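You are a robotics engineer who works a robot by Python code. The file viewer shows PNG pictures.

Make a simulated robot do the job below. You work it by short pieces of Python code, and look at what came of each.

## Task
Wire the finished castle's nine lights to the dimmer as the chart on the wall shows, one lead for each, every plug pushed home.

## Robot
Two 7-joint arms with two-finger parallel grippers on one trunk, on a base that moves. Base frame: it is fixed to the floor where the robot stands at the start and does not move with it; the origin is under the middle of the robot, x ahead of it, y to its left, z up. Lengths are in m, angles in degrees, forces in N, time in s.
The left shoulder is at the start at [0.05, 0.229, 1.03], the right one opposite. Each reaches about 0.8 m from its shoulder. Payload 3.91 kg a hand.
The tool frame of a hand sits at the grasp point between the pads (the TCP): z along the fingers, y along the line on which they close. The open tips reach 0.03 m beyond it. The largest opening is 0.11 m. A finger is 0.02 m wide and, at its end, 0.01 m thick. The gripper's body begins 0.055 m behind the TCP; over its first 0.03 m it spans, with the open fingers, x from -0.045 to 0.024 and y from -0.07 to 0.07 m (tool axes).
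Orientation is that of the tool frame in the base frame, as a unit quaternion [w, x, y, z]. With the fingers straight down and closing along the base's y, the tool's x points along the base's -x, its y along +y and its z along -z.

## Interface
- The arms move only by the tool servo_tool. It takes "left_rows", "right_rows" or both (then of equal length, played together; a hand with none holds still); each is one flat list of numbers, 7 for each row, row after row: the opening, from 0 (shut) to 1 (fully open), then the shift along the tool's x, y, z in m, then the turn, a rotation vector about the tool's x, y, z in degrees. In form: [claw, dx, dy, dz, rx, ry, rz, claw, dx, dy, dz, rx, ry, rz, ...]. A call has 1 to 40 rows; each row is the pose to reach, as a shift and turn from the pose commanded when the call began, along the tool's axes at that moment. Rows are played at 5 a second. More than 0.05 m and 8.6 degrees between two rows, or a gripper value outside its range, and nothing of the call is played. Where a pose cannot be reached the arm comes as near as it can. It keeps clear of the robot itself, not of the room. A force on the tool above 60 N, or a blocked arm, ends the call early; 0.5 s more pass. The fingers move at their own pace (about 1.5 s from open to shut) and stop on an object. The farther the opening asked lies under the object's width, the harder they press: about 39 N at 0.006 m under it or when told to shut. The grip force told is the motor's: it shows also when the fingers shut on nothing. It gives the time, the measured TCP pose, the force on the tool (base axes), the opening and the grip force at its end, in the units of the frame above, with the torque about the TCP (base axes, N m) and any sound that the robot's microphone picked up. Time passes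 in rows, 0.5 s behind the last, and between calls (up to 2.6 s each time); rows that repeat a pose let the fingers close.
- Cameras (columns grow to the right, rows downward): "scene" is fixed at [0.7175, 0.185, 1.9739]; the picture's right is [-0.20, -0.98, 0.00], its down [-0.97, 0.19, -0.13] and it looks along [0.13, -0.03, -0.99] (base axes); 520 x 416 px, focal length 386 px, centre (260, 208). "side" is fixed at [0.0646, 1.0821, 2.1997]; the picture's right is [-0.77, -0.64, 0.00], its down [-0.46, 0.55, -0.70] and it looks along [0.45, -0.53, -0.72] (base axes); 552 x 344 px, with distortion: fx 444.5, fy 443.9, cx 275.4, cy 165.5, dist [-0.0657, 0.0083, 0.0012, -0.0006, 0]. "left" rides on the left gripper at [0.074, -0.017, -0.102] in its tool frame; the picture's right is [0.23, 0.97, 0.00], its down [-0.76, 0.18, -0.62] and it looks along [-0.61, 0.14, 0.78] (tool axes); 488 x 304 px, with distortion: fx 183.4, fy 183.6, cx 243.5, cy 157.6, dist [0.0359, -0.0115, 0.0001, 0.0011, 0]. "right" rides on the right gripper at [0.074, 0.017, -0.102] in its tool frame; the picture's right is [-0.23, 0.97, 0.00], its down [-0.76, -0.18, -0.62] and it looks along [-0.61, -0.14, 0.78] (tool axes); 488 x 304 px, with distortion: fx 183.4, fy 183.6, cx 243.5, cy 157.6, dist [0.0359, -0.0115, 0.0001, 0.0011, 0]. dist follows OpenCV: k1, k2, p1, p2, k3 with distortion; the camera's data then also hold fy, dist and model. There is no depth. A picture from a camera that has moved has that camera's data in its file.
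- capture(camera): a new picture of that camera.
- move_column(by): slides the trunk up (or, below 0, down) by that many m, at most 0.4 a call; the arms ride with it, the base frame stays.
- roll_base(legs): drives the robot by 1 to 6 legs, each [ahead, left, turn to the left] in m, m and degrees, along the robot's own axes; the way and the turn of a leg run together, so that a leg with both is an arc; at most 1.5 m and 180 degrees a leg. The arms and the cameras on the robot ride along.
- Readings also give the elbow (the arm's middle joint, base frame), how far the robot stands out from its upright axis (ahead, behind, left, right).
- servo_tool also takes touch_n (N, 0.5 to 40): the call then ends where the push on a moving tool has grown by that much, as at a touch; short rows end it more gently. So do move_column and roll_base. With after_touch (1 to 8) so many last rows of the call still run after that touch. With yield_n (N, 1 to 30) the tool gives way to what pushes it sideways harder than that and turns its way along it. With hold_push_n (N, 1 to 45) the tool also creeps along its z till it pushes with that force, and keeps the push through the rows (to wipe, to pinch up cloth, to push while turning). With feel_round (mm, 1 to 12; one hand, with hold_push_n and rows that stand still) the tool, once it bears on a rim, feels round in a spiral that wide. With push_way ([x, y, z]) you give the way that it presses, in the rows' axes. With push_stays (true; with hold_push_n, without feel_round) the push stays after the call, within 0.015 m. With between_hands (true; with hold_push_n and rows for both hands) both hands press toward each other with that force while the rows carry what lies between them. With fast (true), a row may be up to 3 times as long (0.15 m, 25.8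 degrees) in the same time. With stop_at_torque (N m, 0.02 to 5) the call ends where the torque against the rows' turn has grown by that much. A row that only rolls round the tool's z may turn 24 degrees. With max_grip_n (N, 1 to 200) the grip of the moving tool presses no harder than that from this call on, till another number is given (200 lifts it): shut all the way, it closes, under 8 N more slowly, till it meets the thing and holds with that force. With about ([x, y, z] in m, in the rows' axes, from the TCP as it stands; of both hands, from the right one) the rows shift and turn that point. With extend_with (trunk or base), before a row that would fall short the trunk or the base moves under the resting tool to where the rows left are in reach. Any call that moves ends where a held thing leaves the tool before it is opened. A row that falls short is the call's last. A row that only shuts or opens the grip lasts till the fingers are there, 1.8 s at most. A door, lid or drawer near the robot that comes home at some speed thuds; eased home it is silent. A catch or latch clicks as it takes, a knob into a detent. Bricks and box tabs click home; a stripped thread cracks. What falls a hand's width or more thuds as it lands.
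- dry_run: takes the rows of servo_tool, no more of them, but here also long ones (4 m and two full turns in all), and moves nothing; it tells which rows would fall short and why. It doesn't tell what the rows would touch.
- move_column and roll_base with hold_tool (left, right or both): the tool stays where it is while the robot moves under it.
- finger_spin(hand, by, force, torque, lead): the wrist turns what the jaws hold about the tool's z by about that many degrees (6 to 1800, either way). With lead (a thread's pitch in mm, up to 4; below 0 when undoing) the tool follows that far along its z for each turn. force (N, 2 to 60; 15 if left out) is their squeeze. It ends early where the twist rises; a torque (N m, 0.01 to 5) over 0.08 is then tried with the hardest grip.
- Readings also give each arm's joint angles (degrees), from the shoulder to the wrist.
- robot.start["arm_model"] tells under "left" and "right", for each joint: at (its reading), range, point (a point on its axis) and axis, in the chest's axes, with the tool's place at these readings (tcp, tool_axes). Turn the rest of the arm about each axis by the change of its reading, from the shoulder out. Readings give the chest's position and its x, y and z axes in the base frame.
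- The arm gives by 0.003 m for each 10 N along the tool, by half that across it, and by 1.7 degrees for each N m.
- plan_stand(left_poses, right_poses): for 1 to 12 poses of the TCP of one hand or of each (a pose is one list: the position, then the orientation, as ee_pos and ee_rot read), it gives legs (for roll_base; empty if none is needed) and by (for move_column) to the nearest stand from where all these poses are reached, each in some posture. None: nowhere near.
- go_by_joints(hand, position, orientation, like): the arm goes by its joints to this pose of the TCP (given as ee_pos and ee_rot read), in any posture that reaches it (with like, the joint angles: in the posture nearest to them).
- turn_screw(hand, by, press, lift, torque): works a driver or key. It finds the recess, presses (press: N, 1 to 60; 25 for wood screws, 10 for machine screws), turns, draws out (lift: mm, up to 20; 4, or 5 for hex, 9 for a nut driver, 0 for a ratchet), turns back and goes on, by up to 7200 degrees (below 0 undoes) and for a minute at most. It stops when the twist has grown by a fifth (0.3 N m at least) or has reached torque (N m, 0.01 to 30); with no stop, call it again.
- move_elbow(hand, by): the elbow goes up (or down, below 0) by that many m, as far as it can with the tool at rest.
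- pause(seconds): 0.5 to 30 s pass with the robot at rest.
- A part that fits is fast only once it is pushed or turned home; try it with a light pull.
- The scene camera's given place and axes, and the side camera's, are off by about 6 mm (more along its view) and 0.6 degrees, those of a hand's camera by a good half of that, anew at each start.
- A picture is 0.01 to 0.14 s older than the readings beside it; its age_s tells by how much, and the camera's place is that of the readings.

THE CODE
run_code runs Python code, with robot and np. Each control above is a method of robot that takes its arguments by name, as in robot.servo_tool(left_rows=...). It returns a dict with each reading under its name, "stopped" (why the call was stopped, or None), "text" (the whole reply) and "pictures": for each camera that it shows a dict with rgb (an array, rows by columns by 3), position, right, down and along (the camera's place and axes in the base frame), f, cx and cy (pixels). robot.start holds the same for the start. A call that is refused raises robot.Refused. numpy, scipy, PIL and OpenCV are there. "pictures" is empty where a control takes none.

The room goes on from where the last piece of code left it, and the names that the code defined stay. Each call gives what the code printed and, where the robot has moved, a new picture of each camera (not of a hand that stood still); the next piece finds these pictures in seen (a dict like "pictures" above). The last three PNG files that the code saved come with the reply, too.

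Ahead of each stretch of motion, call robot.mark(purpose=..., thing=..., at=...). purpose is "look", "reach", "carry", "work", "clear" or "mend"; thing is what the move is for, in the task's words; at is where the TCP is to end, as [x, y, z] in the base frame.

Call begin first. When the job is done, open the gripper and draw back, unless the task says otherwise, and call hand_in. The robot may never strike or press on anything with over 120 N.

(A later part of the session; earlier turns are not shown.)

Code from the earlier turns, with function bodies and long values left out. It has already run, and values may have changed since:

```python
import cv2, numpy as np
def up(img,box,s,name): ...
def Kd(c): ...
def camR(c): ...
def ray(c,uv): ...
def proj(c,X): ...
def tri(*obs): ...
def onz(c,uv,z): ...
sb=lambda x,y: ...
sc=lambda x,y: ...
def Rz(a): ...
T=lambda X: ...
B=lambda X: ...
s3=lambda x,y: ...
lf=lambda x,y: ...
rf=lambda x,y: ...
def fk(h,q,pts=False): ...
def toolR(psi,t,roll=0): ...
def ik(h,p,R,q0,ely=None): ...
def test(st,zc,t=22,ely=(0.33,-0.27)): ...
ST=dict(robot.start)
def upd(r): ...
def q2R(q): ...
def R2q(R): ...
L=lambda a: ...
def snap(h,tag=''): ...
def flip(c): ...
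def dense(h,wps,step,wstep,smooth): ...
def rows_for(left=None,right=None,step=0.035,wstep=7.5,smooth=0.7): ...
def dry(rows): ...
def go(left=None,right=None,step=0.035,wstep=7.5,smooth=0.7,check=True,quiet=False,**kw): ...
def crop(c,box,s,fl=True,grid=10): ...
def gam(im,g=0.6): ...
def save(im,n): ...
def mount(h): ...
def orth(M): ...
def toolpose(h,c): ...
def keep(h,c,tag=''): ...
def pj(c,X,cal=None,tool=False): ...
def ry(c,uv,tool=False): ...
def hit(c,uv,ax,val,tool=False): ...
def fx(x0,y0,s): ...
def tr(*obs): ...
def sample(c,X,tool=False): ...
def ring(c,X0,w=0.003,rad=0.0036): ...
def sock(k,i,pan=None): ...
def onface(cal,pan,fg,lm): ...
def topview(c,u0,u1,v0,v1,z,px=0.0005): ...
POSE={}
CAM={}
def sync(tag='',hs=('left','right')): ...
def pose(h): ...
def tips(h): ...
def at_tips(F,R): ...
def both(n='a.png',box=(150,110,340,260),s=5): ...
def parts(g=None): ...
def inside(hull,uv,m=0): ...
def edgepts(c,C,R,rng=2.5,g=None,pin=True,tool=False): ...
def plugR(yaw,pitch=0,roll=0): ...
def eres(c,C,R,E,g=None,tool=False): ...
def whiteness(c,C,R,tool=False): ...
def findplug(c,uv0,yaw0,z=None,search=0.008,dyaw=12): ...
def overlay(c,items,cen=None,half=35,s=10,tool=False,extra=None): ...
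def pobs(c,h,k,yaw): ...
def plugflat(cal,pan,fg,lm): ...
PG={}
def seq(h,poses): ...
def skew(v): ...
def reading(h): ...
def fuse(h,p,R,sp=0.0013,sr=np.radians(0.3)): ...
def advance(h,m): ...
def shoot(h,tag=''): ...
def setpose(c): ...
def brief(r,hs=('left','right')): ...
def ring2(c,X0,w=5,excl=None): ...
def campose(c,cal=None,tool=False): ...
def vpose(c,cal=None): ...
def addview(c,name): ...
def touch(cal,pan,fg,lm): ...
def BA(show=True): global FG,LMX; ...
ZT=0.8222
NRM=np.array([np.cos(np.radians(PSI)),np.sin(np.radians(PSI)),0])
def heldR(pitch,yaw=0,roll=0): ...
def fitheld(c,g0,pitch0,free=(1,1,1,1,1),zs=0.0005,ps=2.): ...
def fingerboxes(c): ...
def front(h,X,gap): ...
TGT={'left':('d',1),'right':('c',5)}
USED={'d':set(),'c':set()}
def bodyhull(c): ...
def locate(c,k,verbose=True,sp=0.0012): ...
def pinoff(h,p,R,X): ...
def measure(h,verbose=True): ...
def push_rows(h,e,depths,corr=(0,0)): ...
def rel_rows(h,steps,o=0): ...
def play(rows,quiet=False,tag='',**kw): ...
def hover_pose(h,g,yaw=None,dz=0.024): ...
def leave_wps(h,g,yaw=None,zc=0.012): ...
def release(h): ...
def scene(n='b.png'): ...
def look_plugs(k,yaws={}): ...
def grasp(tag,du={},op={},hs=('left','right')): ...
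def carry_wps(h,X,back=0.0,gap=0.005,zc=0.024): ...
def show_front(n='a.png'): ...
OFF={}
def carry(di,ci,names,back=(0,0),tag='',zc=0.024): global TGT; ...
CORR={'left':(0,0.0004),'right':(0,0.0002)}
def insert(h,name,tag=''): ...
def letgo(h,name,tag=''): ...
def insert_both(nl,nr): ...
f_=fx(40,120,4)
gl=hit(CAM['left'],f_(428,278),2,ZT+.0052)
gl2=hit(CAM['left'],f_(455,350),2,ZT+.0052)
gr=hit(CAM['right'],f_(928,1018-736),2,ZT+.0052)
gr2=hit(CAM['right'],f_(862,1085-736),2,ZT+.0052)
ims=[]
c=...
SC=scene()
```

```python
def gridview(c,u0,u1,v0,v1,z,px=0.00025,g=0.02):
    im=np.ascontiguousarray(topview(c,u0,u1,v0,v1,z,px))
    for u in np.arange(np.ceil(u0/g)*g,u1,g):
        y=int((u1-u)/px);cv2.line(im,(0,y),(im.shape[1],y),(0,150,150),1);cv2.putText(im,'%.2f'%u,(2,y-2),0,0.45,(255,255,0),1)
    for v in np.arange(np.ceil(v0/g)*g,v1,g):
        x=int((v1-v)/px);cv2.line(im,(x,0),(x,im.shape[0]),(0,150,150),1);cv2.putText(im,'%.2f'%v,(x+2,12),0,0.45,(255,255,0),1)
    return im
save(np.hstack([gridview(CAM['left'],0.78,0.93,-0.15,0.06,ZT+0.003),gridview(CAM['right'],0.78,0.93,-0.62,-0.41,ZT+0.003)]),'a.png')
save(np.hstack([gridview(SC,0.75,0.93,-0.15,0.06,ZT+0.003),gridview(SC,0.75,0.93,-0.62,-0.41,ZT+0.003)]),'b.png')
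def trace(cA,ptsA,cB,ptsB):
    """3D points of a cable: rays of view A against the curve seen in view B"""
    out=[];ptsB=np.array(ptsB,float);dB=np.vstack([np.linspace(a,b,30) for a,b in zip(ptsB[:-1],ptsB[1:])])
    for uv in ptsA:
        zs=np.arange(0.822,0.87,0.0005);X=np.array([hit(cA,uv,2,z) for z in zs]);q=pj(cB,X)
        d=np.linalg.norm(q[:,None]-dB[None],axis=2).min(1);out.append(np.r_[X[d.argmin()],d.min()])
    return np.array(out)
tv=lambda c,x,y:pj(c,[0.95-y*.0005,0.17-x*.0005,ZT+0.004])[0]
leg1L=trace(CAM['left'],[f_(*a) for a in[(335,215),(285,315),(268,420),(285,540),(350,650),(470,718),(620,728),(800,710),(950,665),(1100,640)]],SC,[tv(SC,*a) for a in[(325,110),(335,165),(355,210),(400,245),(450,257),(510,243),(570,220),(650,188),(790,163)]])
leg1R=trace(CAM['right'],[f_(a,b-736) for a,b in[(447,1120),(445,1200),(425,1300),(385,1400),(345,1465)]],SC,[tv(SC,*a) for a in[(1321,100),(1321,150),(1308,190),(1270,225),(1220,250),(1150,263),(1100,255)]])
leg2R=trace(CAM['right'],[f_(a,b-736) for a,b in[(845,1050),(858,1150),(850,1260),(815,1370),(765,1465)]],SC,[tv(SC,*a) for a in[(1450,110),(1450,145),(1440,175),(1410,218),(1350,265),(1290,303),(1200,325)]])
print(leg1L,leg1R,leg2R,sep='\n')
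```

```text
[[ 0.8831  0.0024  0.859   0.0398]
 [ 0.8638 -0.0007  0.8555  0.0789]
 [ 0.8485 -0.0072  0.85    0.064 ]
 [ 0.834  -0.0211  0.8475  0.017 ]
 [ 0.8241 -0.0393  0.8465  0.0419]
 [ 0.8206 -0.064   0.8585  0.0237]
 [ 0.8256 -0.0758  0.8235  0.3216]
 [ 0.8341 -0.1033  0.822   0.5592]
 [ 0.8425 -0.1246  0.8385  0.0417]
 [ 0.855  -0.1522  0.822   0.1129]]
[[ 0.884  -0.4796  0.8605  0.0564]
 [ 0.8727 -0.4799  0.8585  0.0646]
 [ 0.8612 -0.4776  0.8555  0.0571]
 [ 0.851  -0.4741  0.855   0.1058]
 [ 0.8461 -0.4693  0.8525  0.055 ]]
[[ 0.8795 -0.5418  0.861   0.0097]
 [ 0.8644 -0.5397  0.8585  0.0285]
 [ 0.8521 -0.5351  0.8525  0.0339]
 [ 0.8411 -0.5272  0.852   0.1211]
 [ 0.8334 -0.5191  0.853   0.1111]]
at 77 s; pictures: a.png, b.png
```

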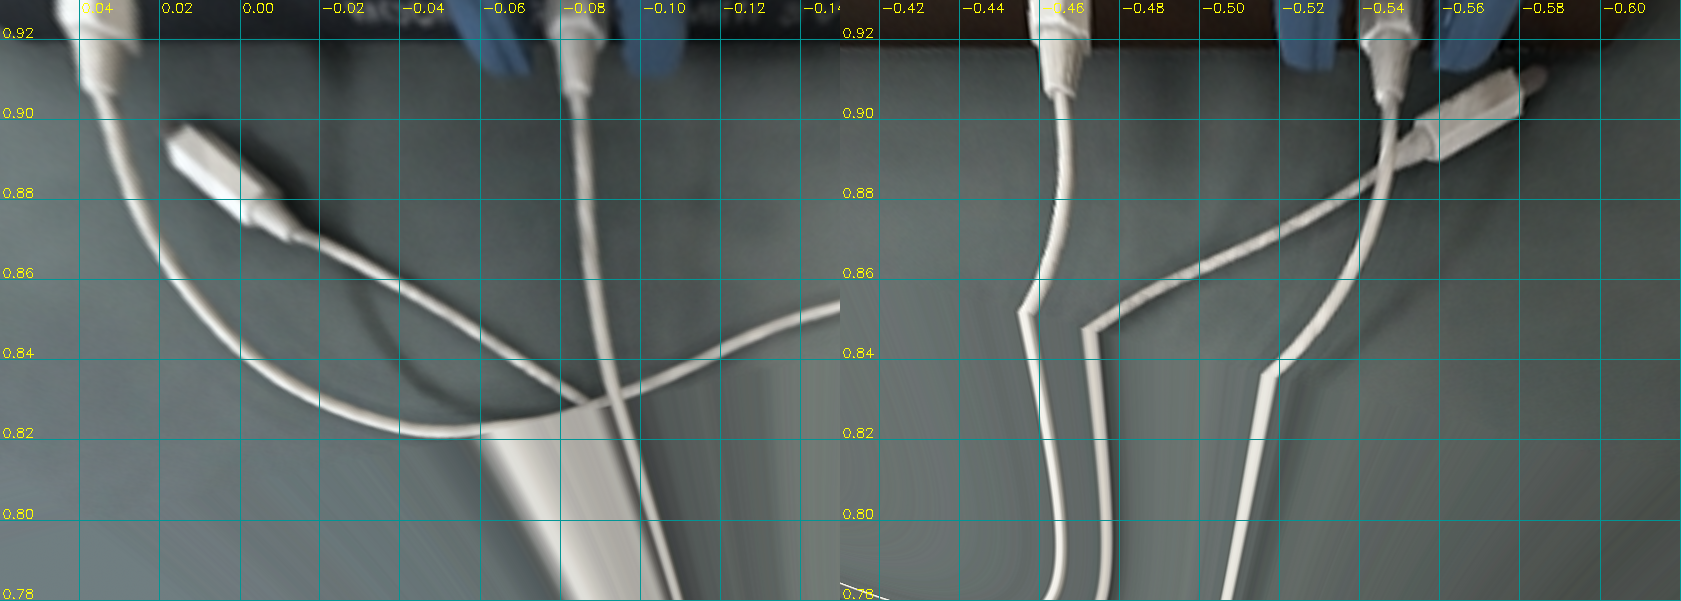

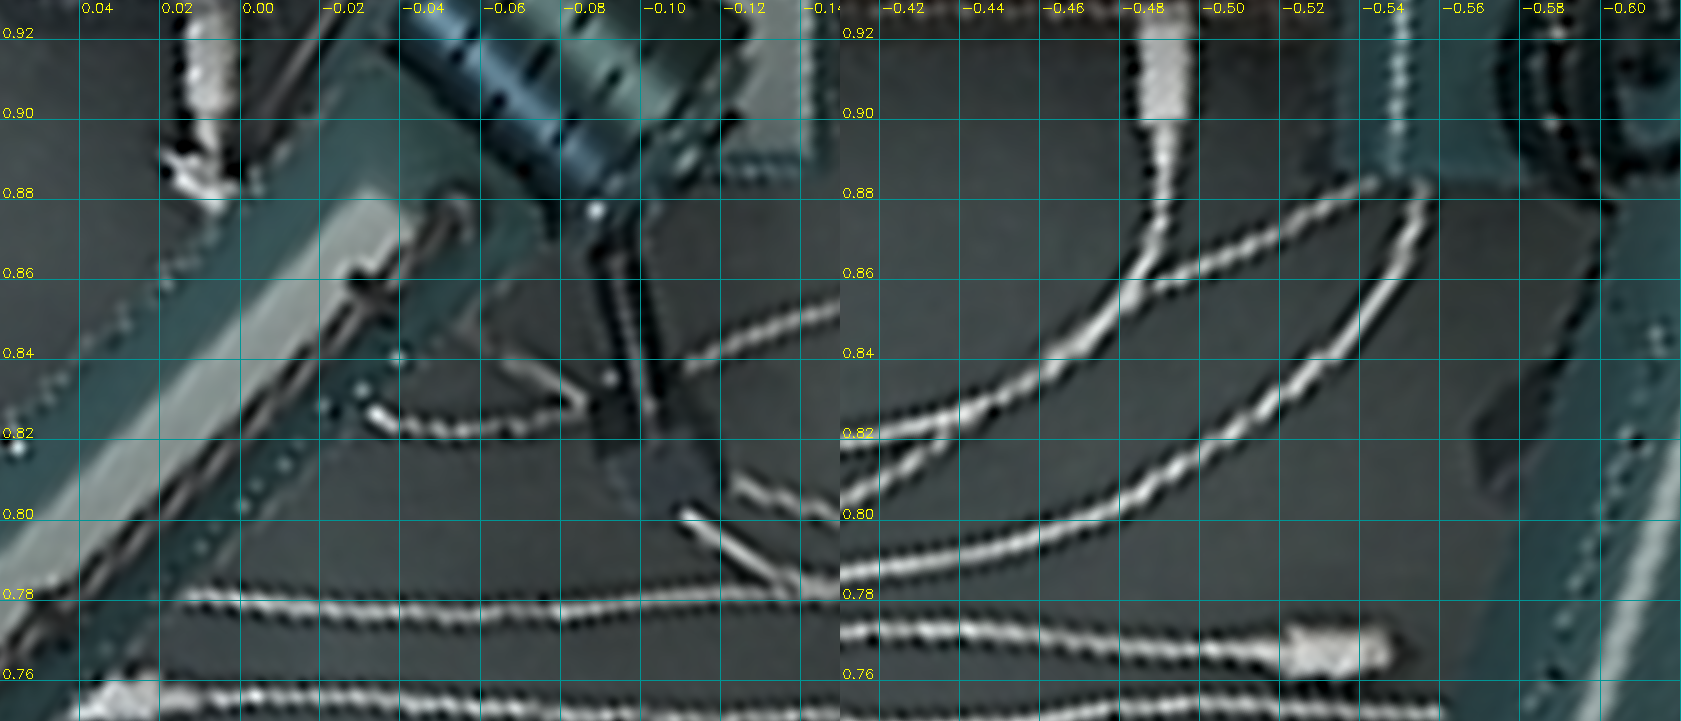

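```python
PIN={'left':(np.array([0.8635,-0.031]),60),'right':(np.array([0.866,-0.510]),-76)}
w={}
for h in PIN:
    g,y=PIN[h];p0,R0=POSE[h];R=toolR(y,5);pf=at_tips([g[0],g[1],0.868],R)
    w[h]=[(p0+[-0.003,0,0.022],R0,None,0.014),(np.array([0.868,(p0[1]+pf[1])/2,p0[2]+0.028]),toolR(y*0.25,6),0.018),(pf+[0,0,0.008],R,0.014),(pf,R,0.014,0.012)]
robot.mark(purpose="mend",thing="third lead, whose plugs rolled under the wired ones",at=L(B(w['left'][-1][0])))
r=go(**w,tag='pinchhover')
def foot(c,g,yaw,o,z=None):
    y=np.radians(yaw);d=np.array([np.cos(y),np.sin(y),0]);n=np.array([-d[1],d[0],0]);F=np.array([g[0],g[1],ZT+0.002 if z is None else z])
    return [np.array([F+a*d+s*b*n for a,b in[(-.01,o/2),(.01,o/2),(.01,o/2+.01),(-.01,o/2+.01)]]) for s in(1,-1)]
def draw(c,polys,box=(130,90,360,304),s=4):
    im=crop(c,box,s).copy()
    for P_ in polys:
        uv=np.array([487,303])-pj(c,P_);cv2.polylines(im,[np.round((uv-box[:2]+.5)*s).astype(np.int32)],True,(0,255,0),1)
    return im
save(np.hstack([draw(CAM[h],foot(CAM[h],*PIN[h],0.014)) for h in PIN]),'a.png')
save(np.hstack([gridview(CAM['left'],0.78,0.93,-0.15,0.06,ZT+0.003),gridview(CAM['right'],0.78,0.93,-0.62,-0.41,ZT+0.003)]),'b.png')
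```

```text
t=81.0 stopped=None
 left tips=[ 0.8634 -0.0309  0.8678] rd-est=[ 0.2  0.6 -1.9] pic-est=[-1.7 -0.3  0.5] drot=[ 0.11 -0.01 -0.09] F=[0.7 0.7 0. ] open=0.0141 grip=0.1 elbow=[0.64 0.16 1.12] q=[ 62.  13. -74.  63.  57. -87. 108.]
 right tips=[ 0.8659 -0.5098  0.8682] rd-est=[-0.7  1.   0.8] pic-est=[-0.4  1.4  1. ] drot=[-0.06 -0.02  0.01] F=[ 0.6 -0.1  0.5] open=0.0147 grip=0.0 elbow=[ 0.58 -0.39  1.04] q=[  41.    7.   19.   62.  -12. -100.   55.]
at 83 s; pictures: scene, right, left, side, a.png, b.png
```

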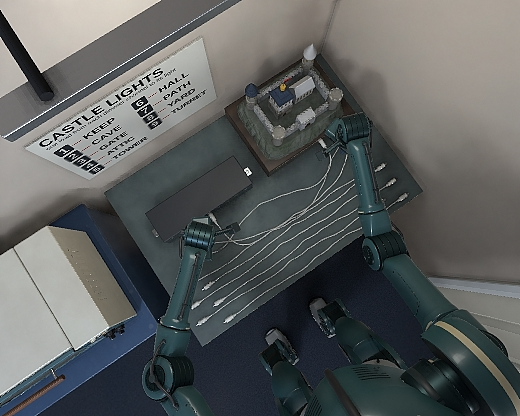

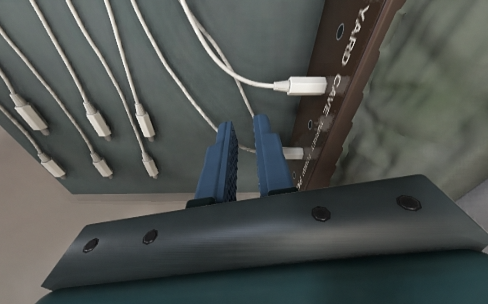

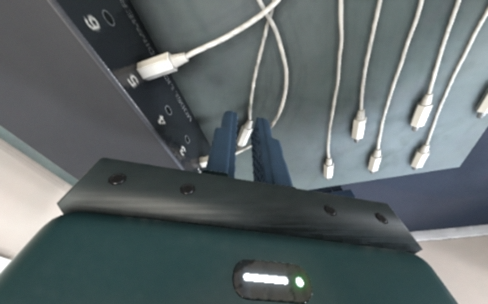

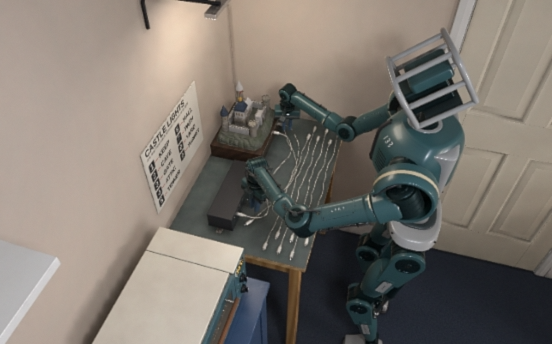

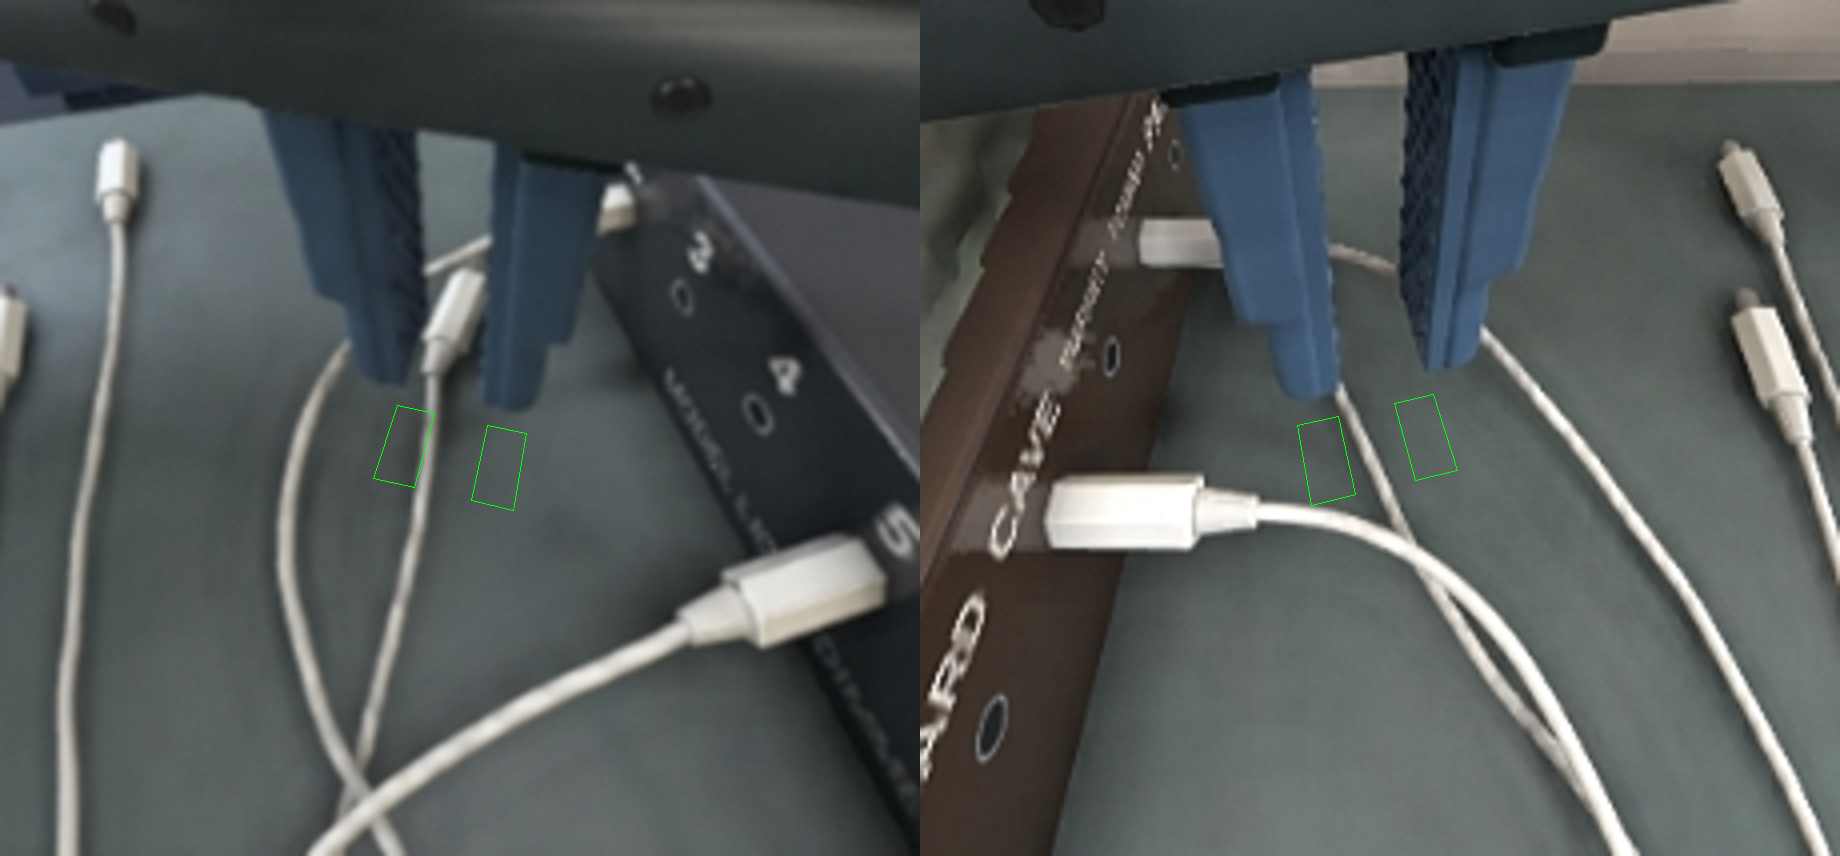

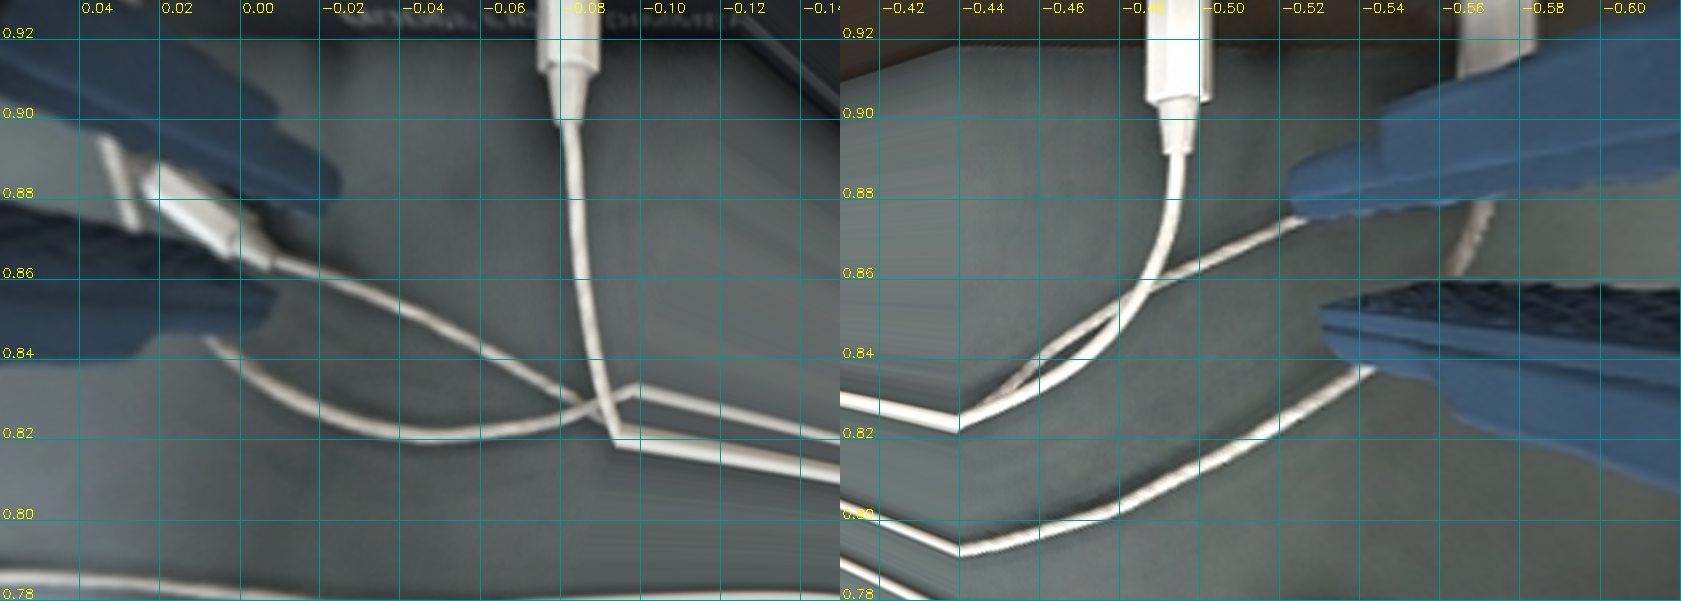

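```python
PIN={'left':(np.array([0.8555,-0.038]),66,0),'right':(np.array([0.8665,-0.509]),-73,3)}
rows={}
for h in PIN:
    g,y,ro=PIN[h];R=toolR(y,4,ro);z0=tips(h)[2];z1=0.8213 if h=='left' else 0.8217
    ps=[(at_tips([g[0],g[1],z0+(z1-z0)*s],R),R,0.013) for s in(0.04,0.2,0.4,0.6,0.78,0.9,0.97,1)]
    rows[h]=seq(h,ps)
r=play(rows,tag='pinchdown',touch_n=7)
both(box=(170,90,320,260),s=6)
```

```text
t=89.2 stopped=None
 left tips=[ 0.8556 -0.0381  0.8214] rd-est=[ 0.7 -0.7 -0.3] pic-est=[ 0.9 -0.9  1.1] drot=[ 0.2   0.09 -0.05] F=[0.4 0.5 1.2] open=0.0133 grip=0.0 elbow=[0.63 0.15 1.1 ] q=[ 58.  10. -74.  57.  54. -82. 112.]
 right tips=[ 0.8665 -0.5091  0.8217] rd-est=[ 0.2 -1.5  0.3] pic-est=[-0.4  0.7 -0.1] drot=[ 0.02 -0.01  0.02] F=[0.  0.9 0. ] open=0.0133 grip=0.2 elbow=[ 0.57 -0.39  1.03] q=[ 38.   7.  20.  58.  -8. -91.  52.]
at 91 s; pictures: scene, right, left, side, a.png
```

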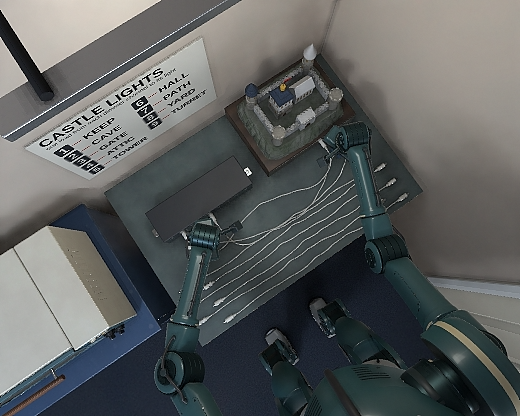

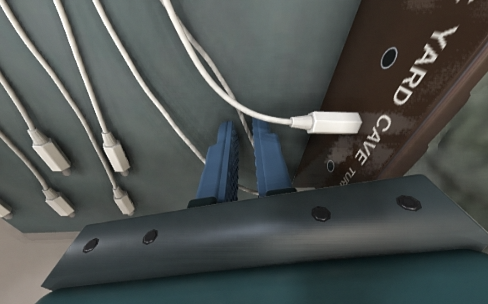

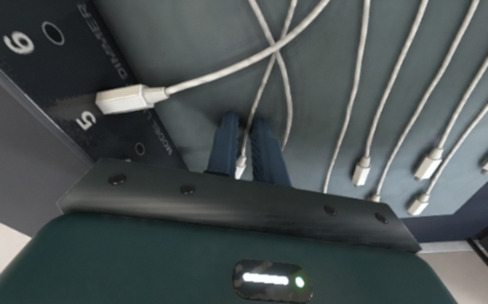

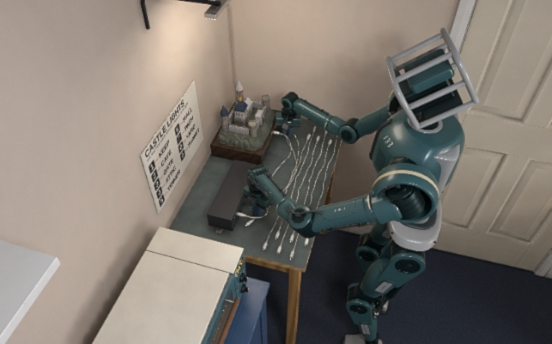

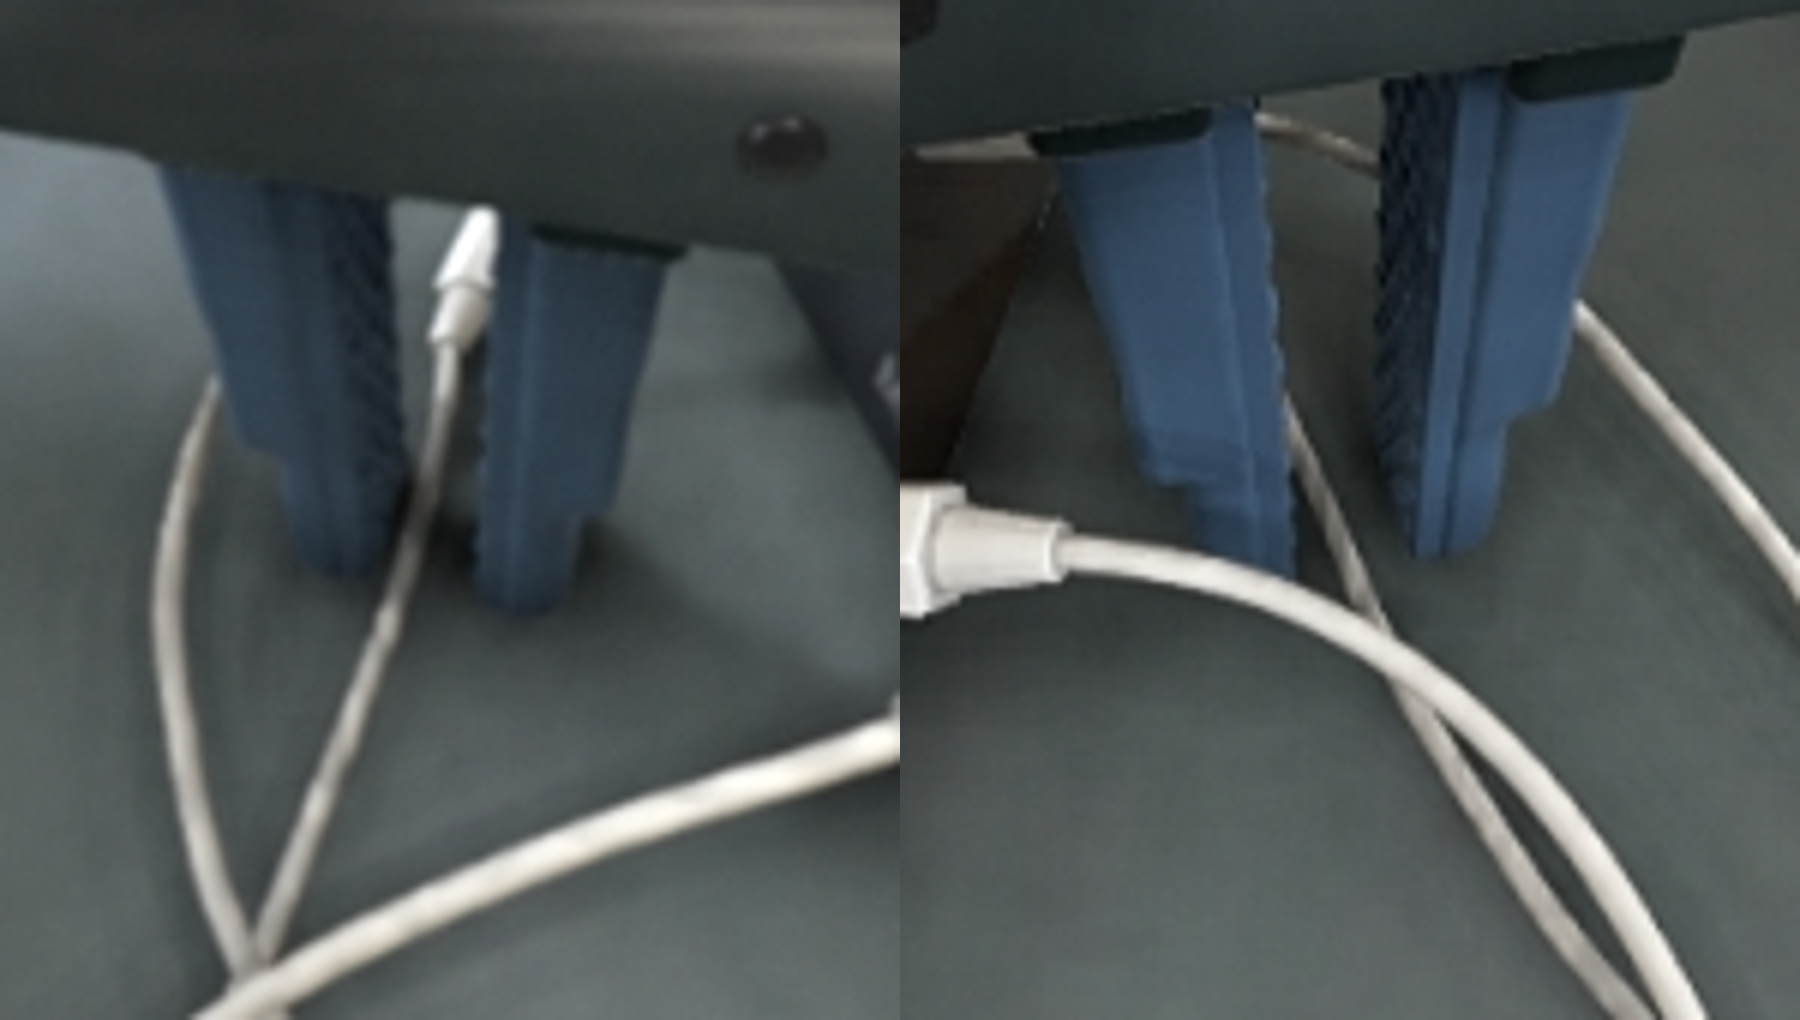

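```python
r=play({h:np.array([[0,0,0,0,0,0,0]]) for h in CAM},tag='pinch',max_grip_n=10)
def tp(g,z,y,t=4): R=toolR(y,t);return (at_tips([g[0],g[1],z],R),R)
assert all(0.0005<ST[h+'_opening']<0.005 for h in CAM)
r=go(left=[tp((0.856,-0.045),0.825,67),tp((0.8575,-0.078),0.826,72)],right=[tp((0.850,-0.501),0.826,-60),tp((0.832,-0.484),0.827,-50),tp((0.816,-0.460),0.827,-52)],step=0.008,wstep=4,tag='pull',touch_n=6)
save(np.hstack([crop(CAM[h],(150,90,340,280),5) for h in['left','right']]),'a.png');SC=scene()
```

```text
t=96.2 stopped=None
 left tips=[ 0.8558 -0.0382  0.8214] rd-est=[ 0.6 -0.8 -0.3] pic-est=[ 0.8 -0.9  1.2] drot=[ 0.17  0.08 -0.05] F=[-0.4  0.8  0.6] open=0.002 grip=12.3 elbow=[0.63 0.15 1.1 ] q=[ 58.  10. -74.  57.  54. -82. 112.]
 right tips=[ 0.8665 -0.5092  0.8218] rd-est=[ 0.3 -1.5  0.5] pic-est=[-0.4  0.7  0.2] drot=[ 0.   -0.07  0.08] F=[-0.1 -0.2  1. ] open=0.0027 grip=12.2 elbow=[ 0.57 -0.39  1.03] q=[ 38.   7.  20.  58.  -8. -91.  52.]
 {'left_mean force': [-0.17, -0.07, 0.06], 'right_mean force': [-0.07, -0.24, 0.26]}
t=101.8 stopped=None
 left tips=[ 0.8576 -0.078   0.8259] rd-est=[ 0.4  0.2 -1.6] pic-est=[ 0.1 -0.7  1.1] drot=[ 0.16 -0.08  0.03] F=[-0.6  0.6  0.4] open=0.002 grip=12.4 elbow=[0.64 0.11 1.1 ] q=[ 58.   2. -73.  50.  52. -83. 119.]
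 right tips=[ 0.816  -0.4601  0.827 ] rd-est=[-0.1 -1.1 -0. ] pic-est=[-0.3  0.7 -0.1] drot=[-0.01 -0.12  0.06] F=[0.4 0.  0.2] open=0.0027 grip=12.2 elbow=[ 0.52 -0.37  0.99] q=[  26.    4.   14.   78.   -6. -101.   36.]
at 105 s; pictures: scene, right, left, side, a.png, b.png
```

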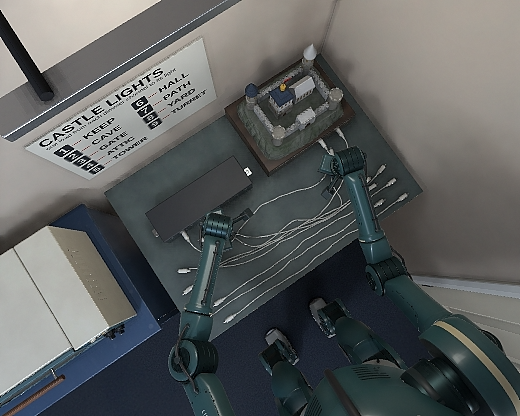

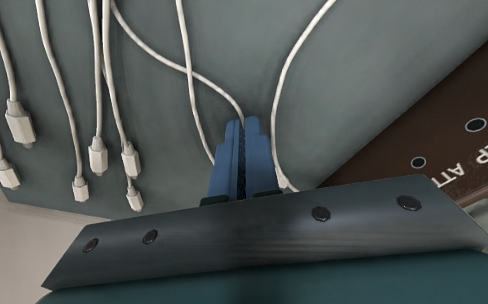

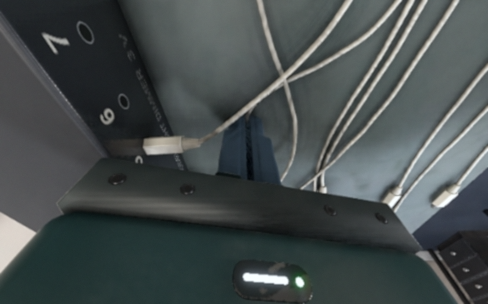

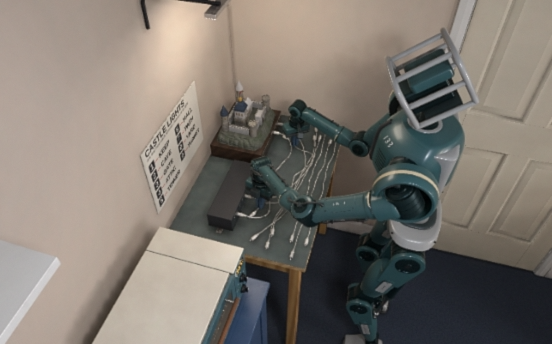

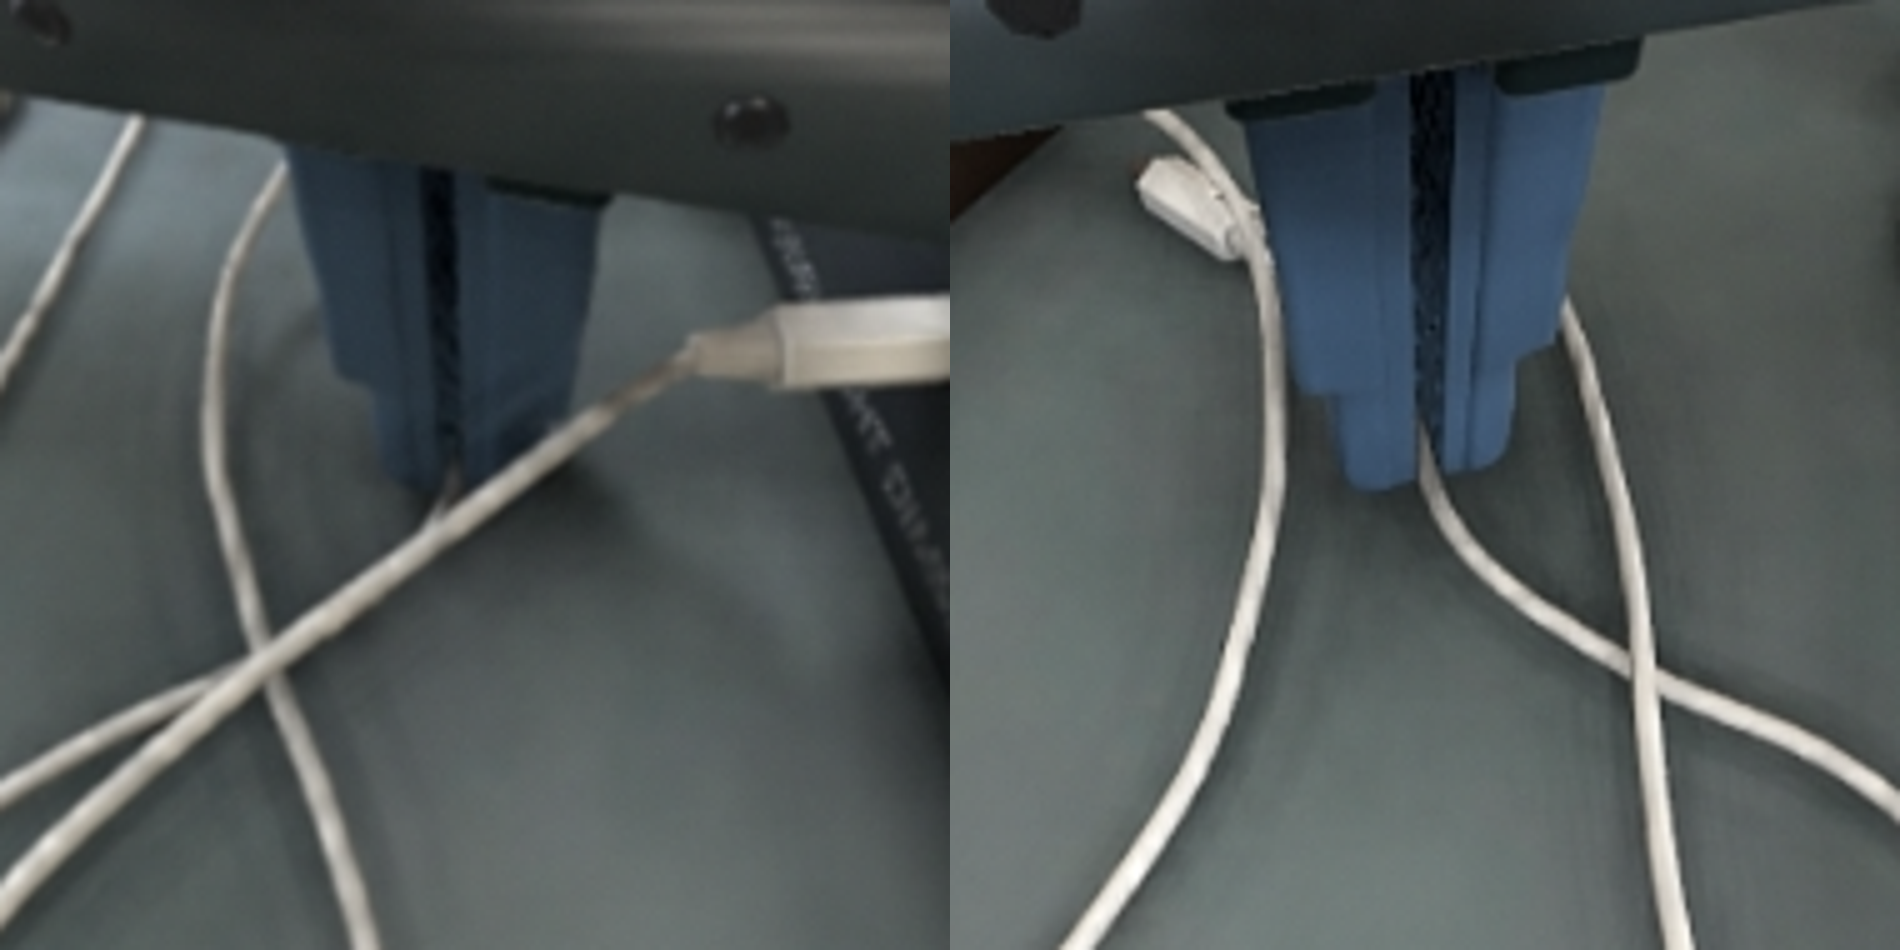

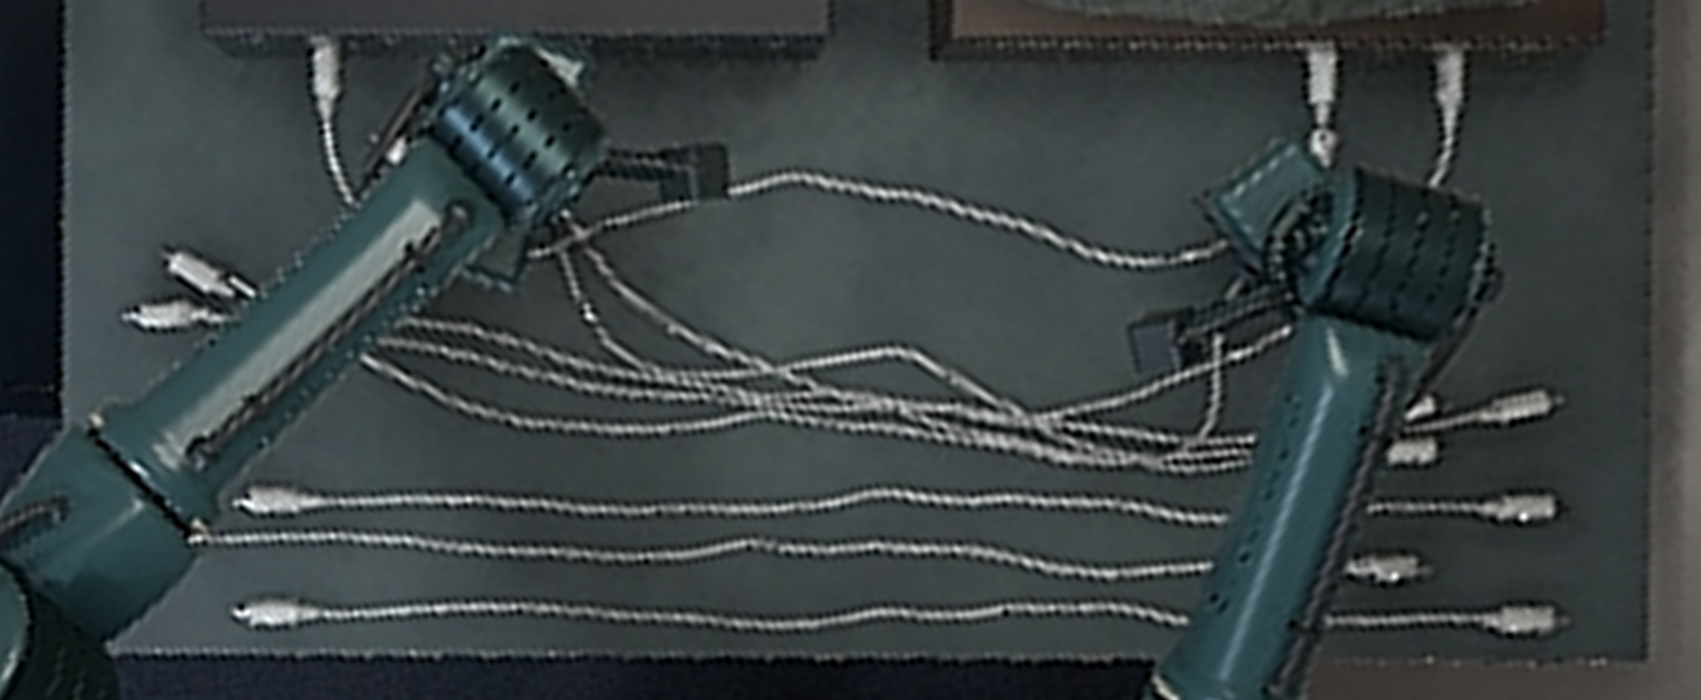

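```python
SC=scene()
c=robot.capture(camera='side')['pictures']['side'];up(c['rgb'],(200,110,350,270),7,'c.png')
for h in['left','right']:
    c=shoot(h,'still');setpose(c)
save(np.vstack([crop(CAM[h],(0,60,488,304),3) for h in['left','right']]),'a.png')
```

```text
at 112 s; pictures: b.png, c.png, a.png
```

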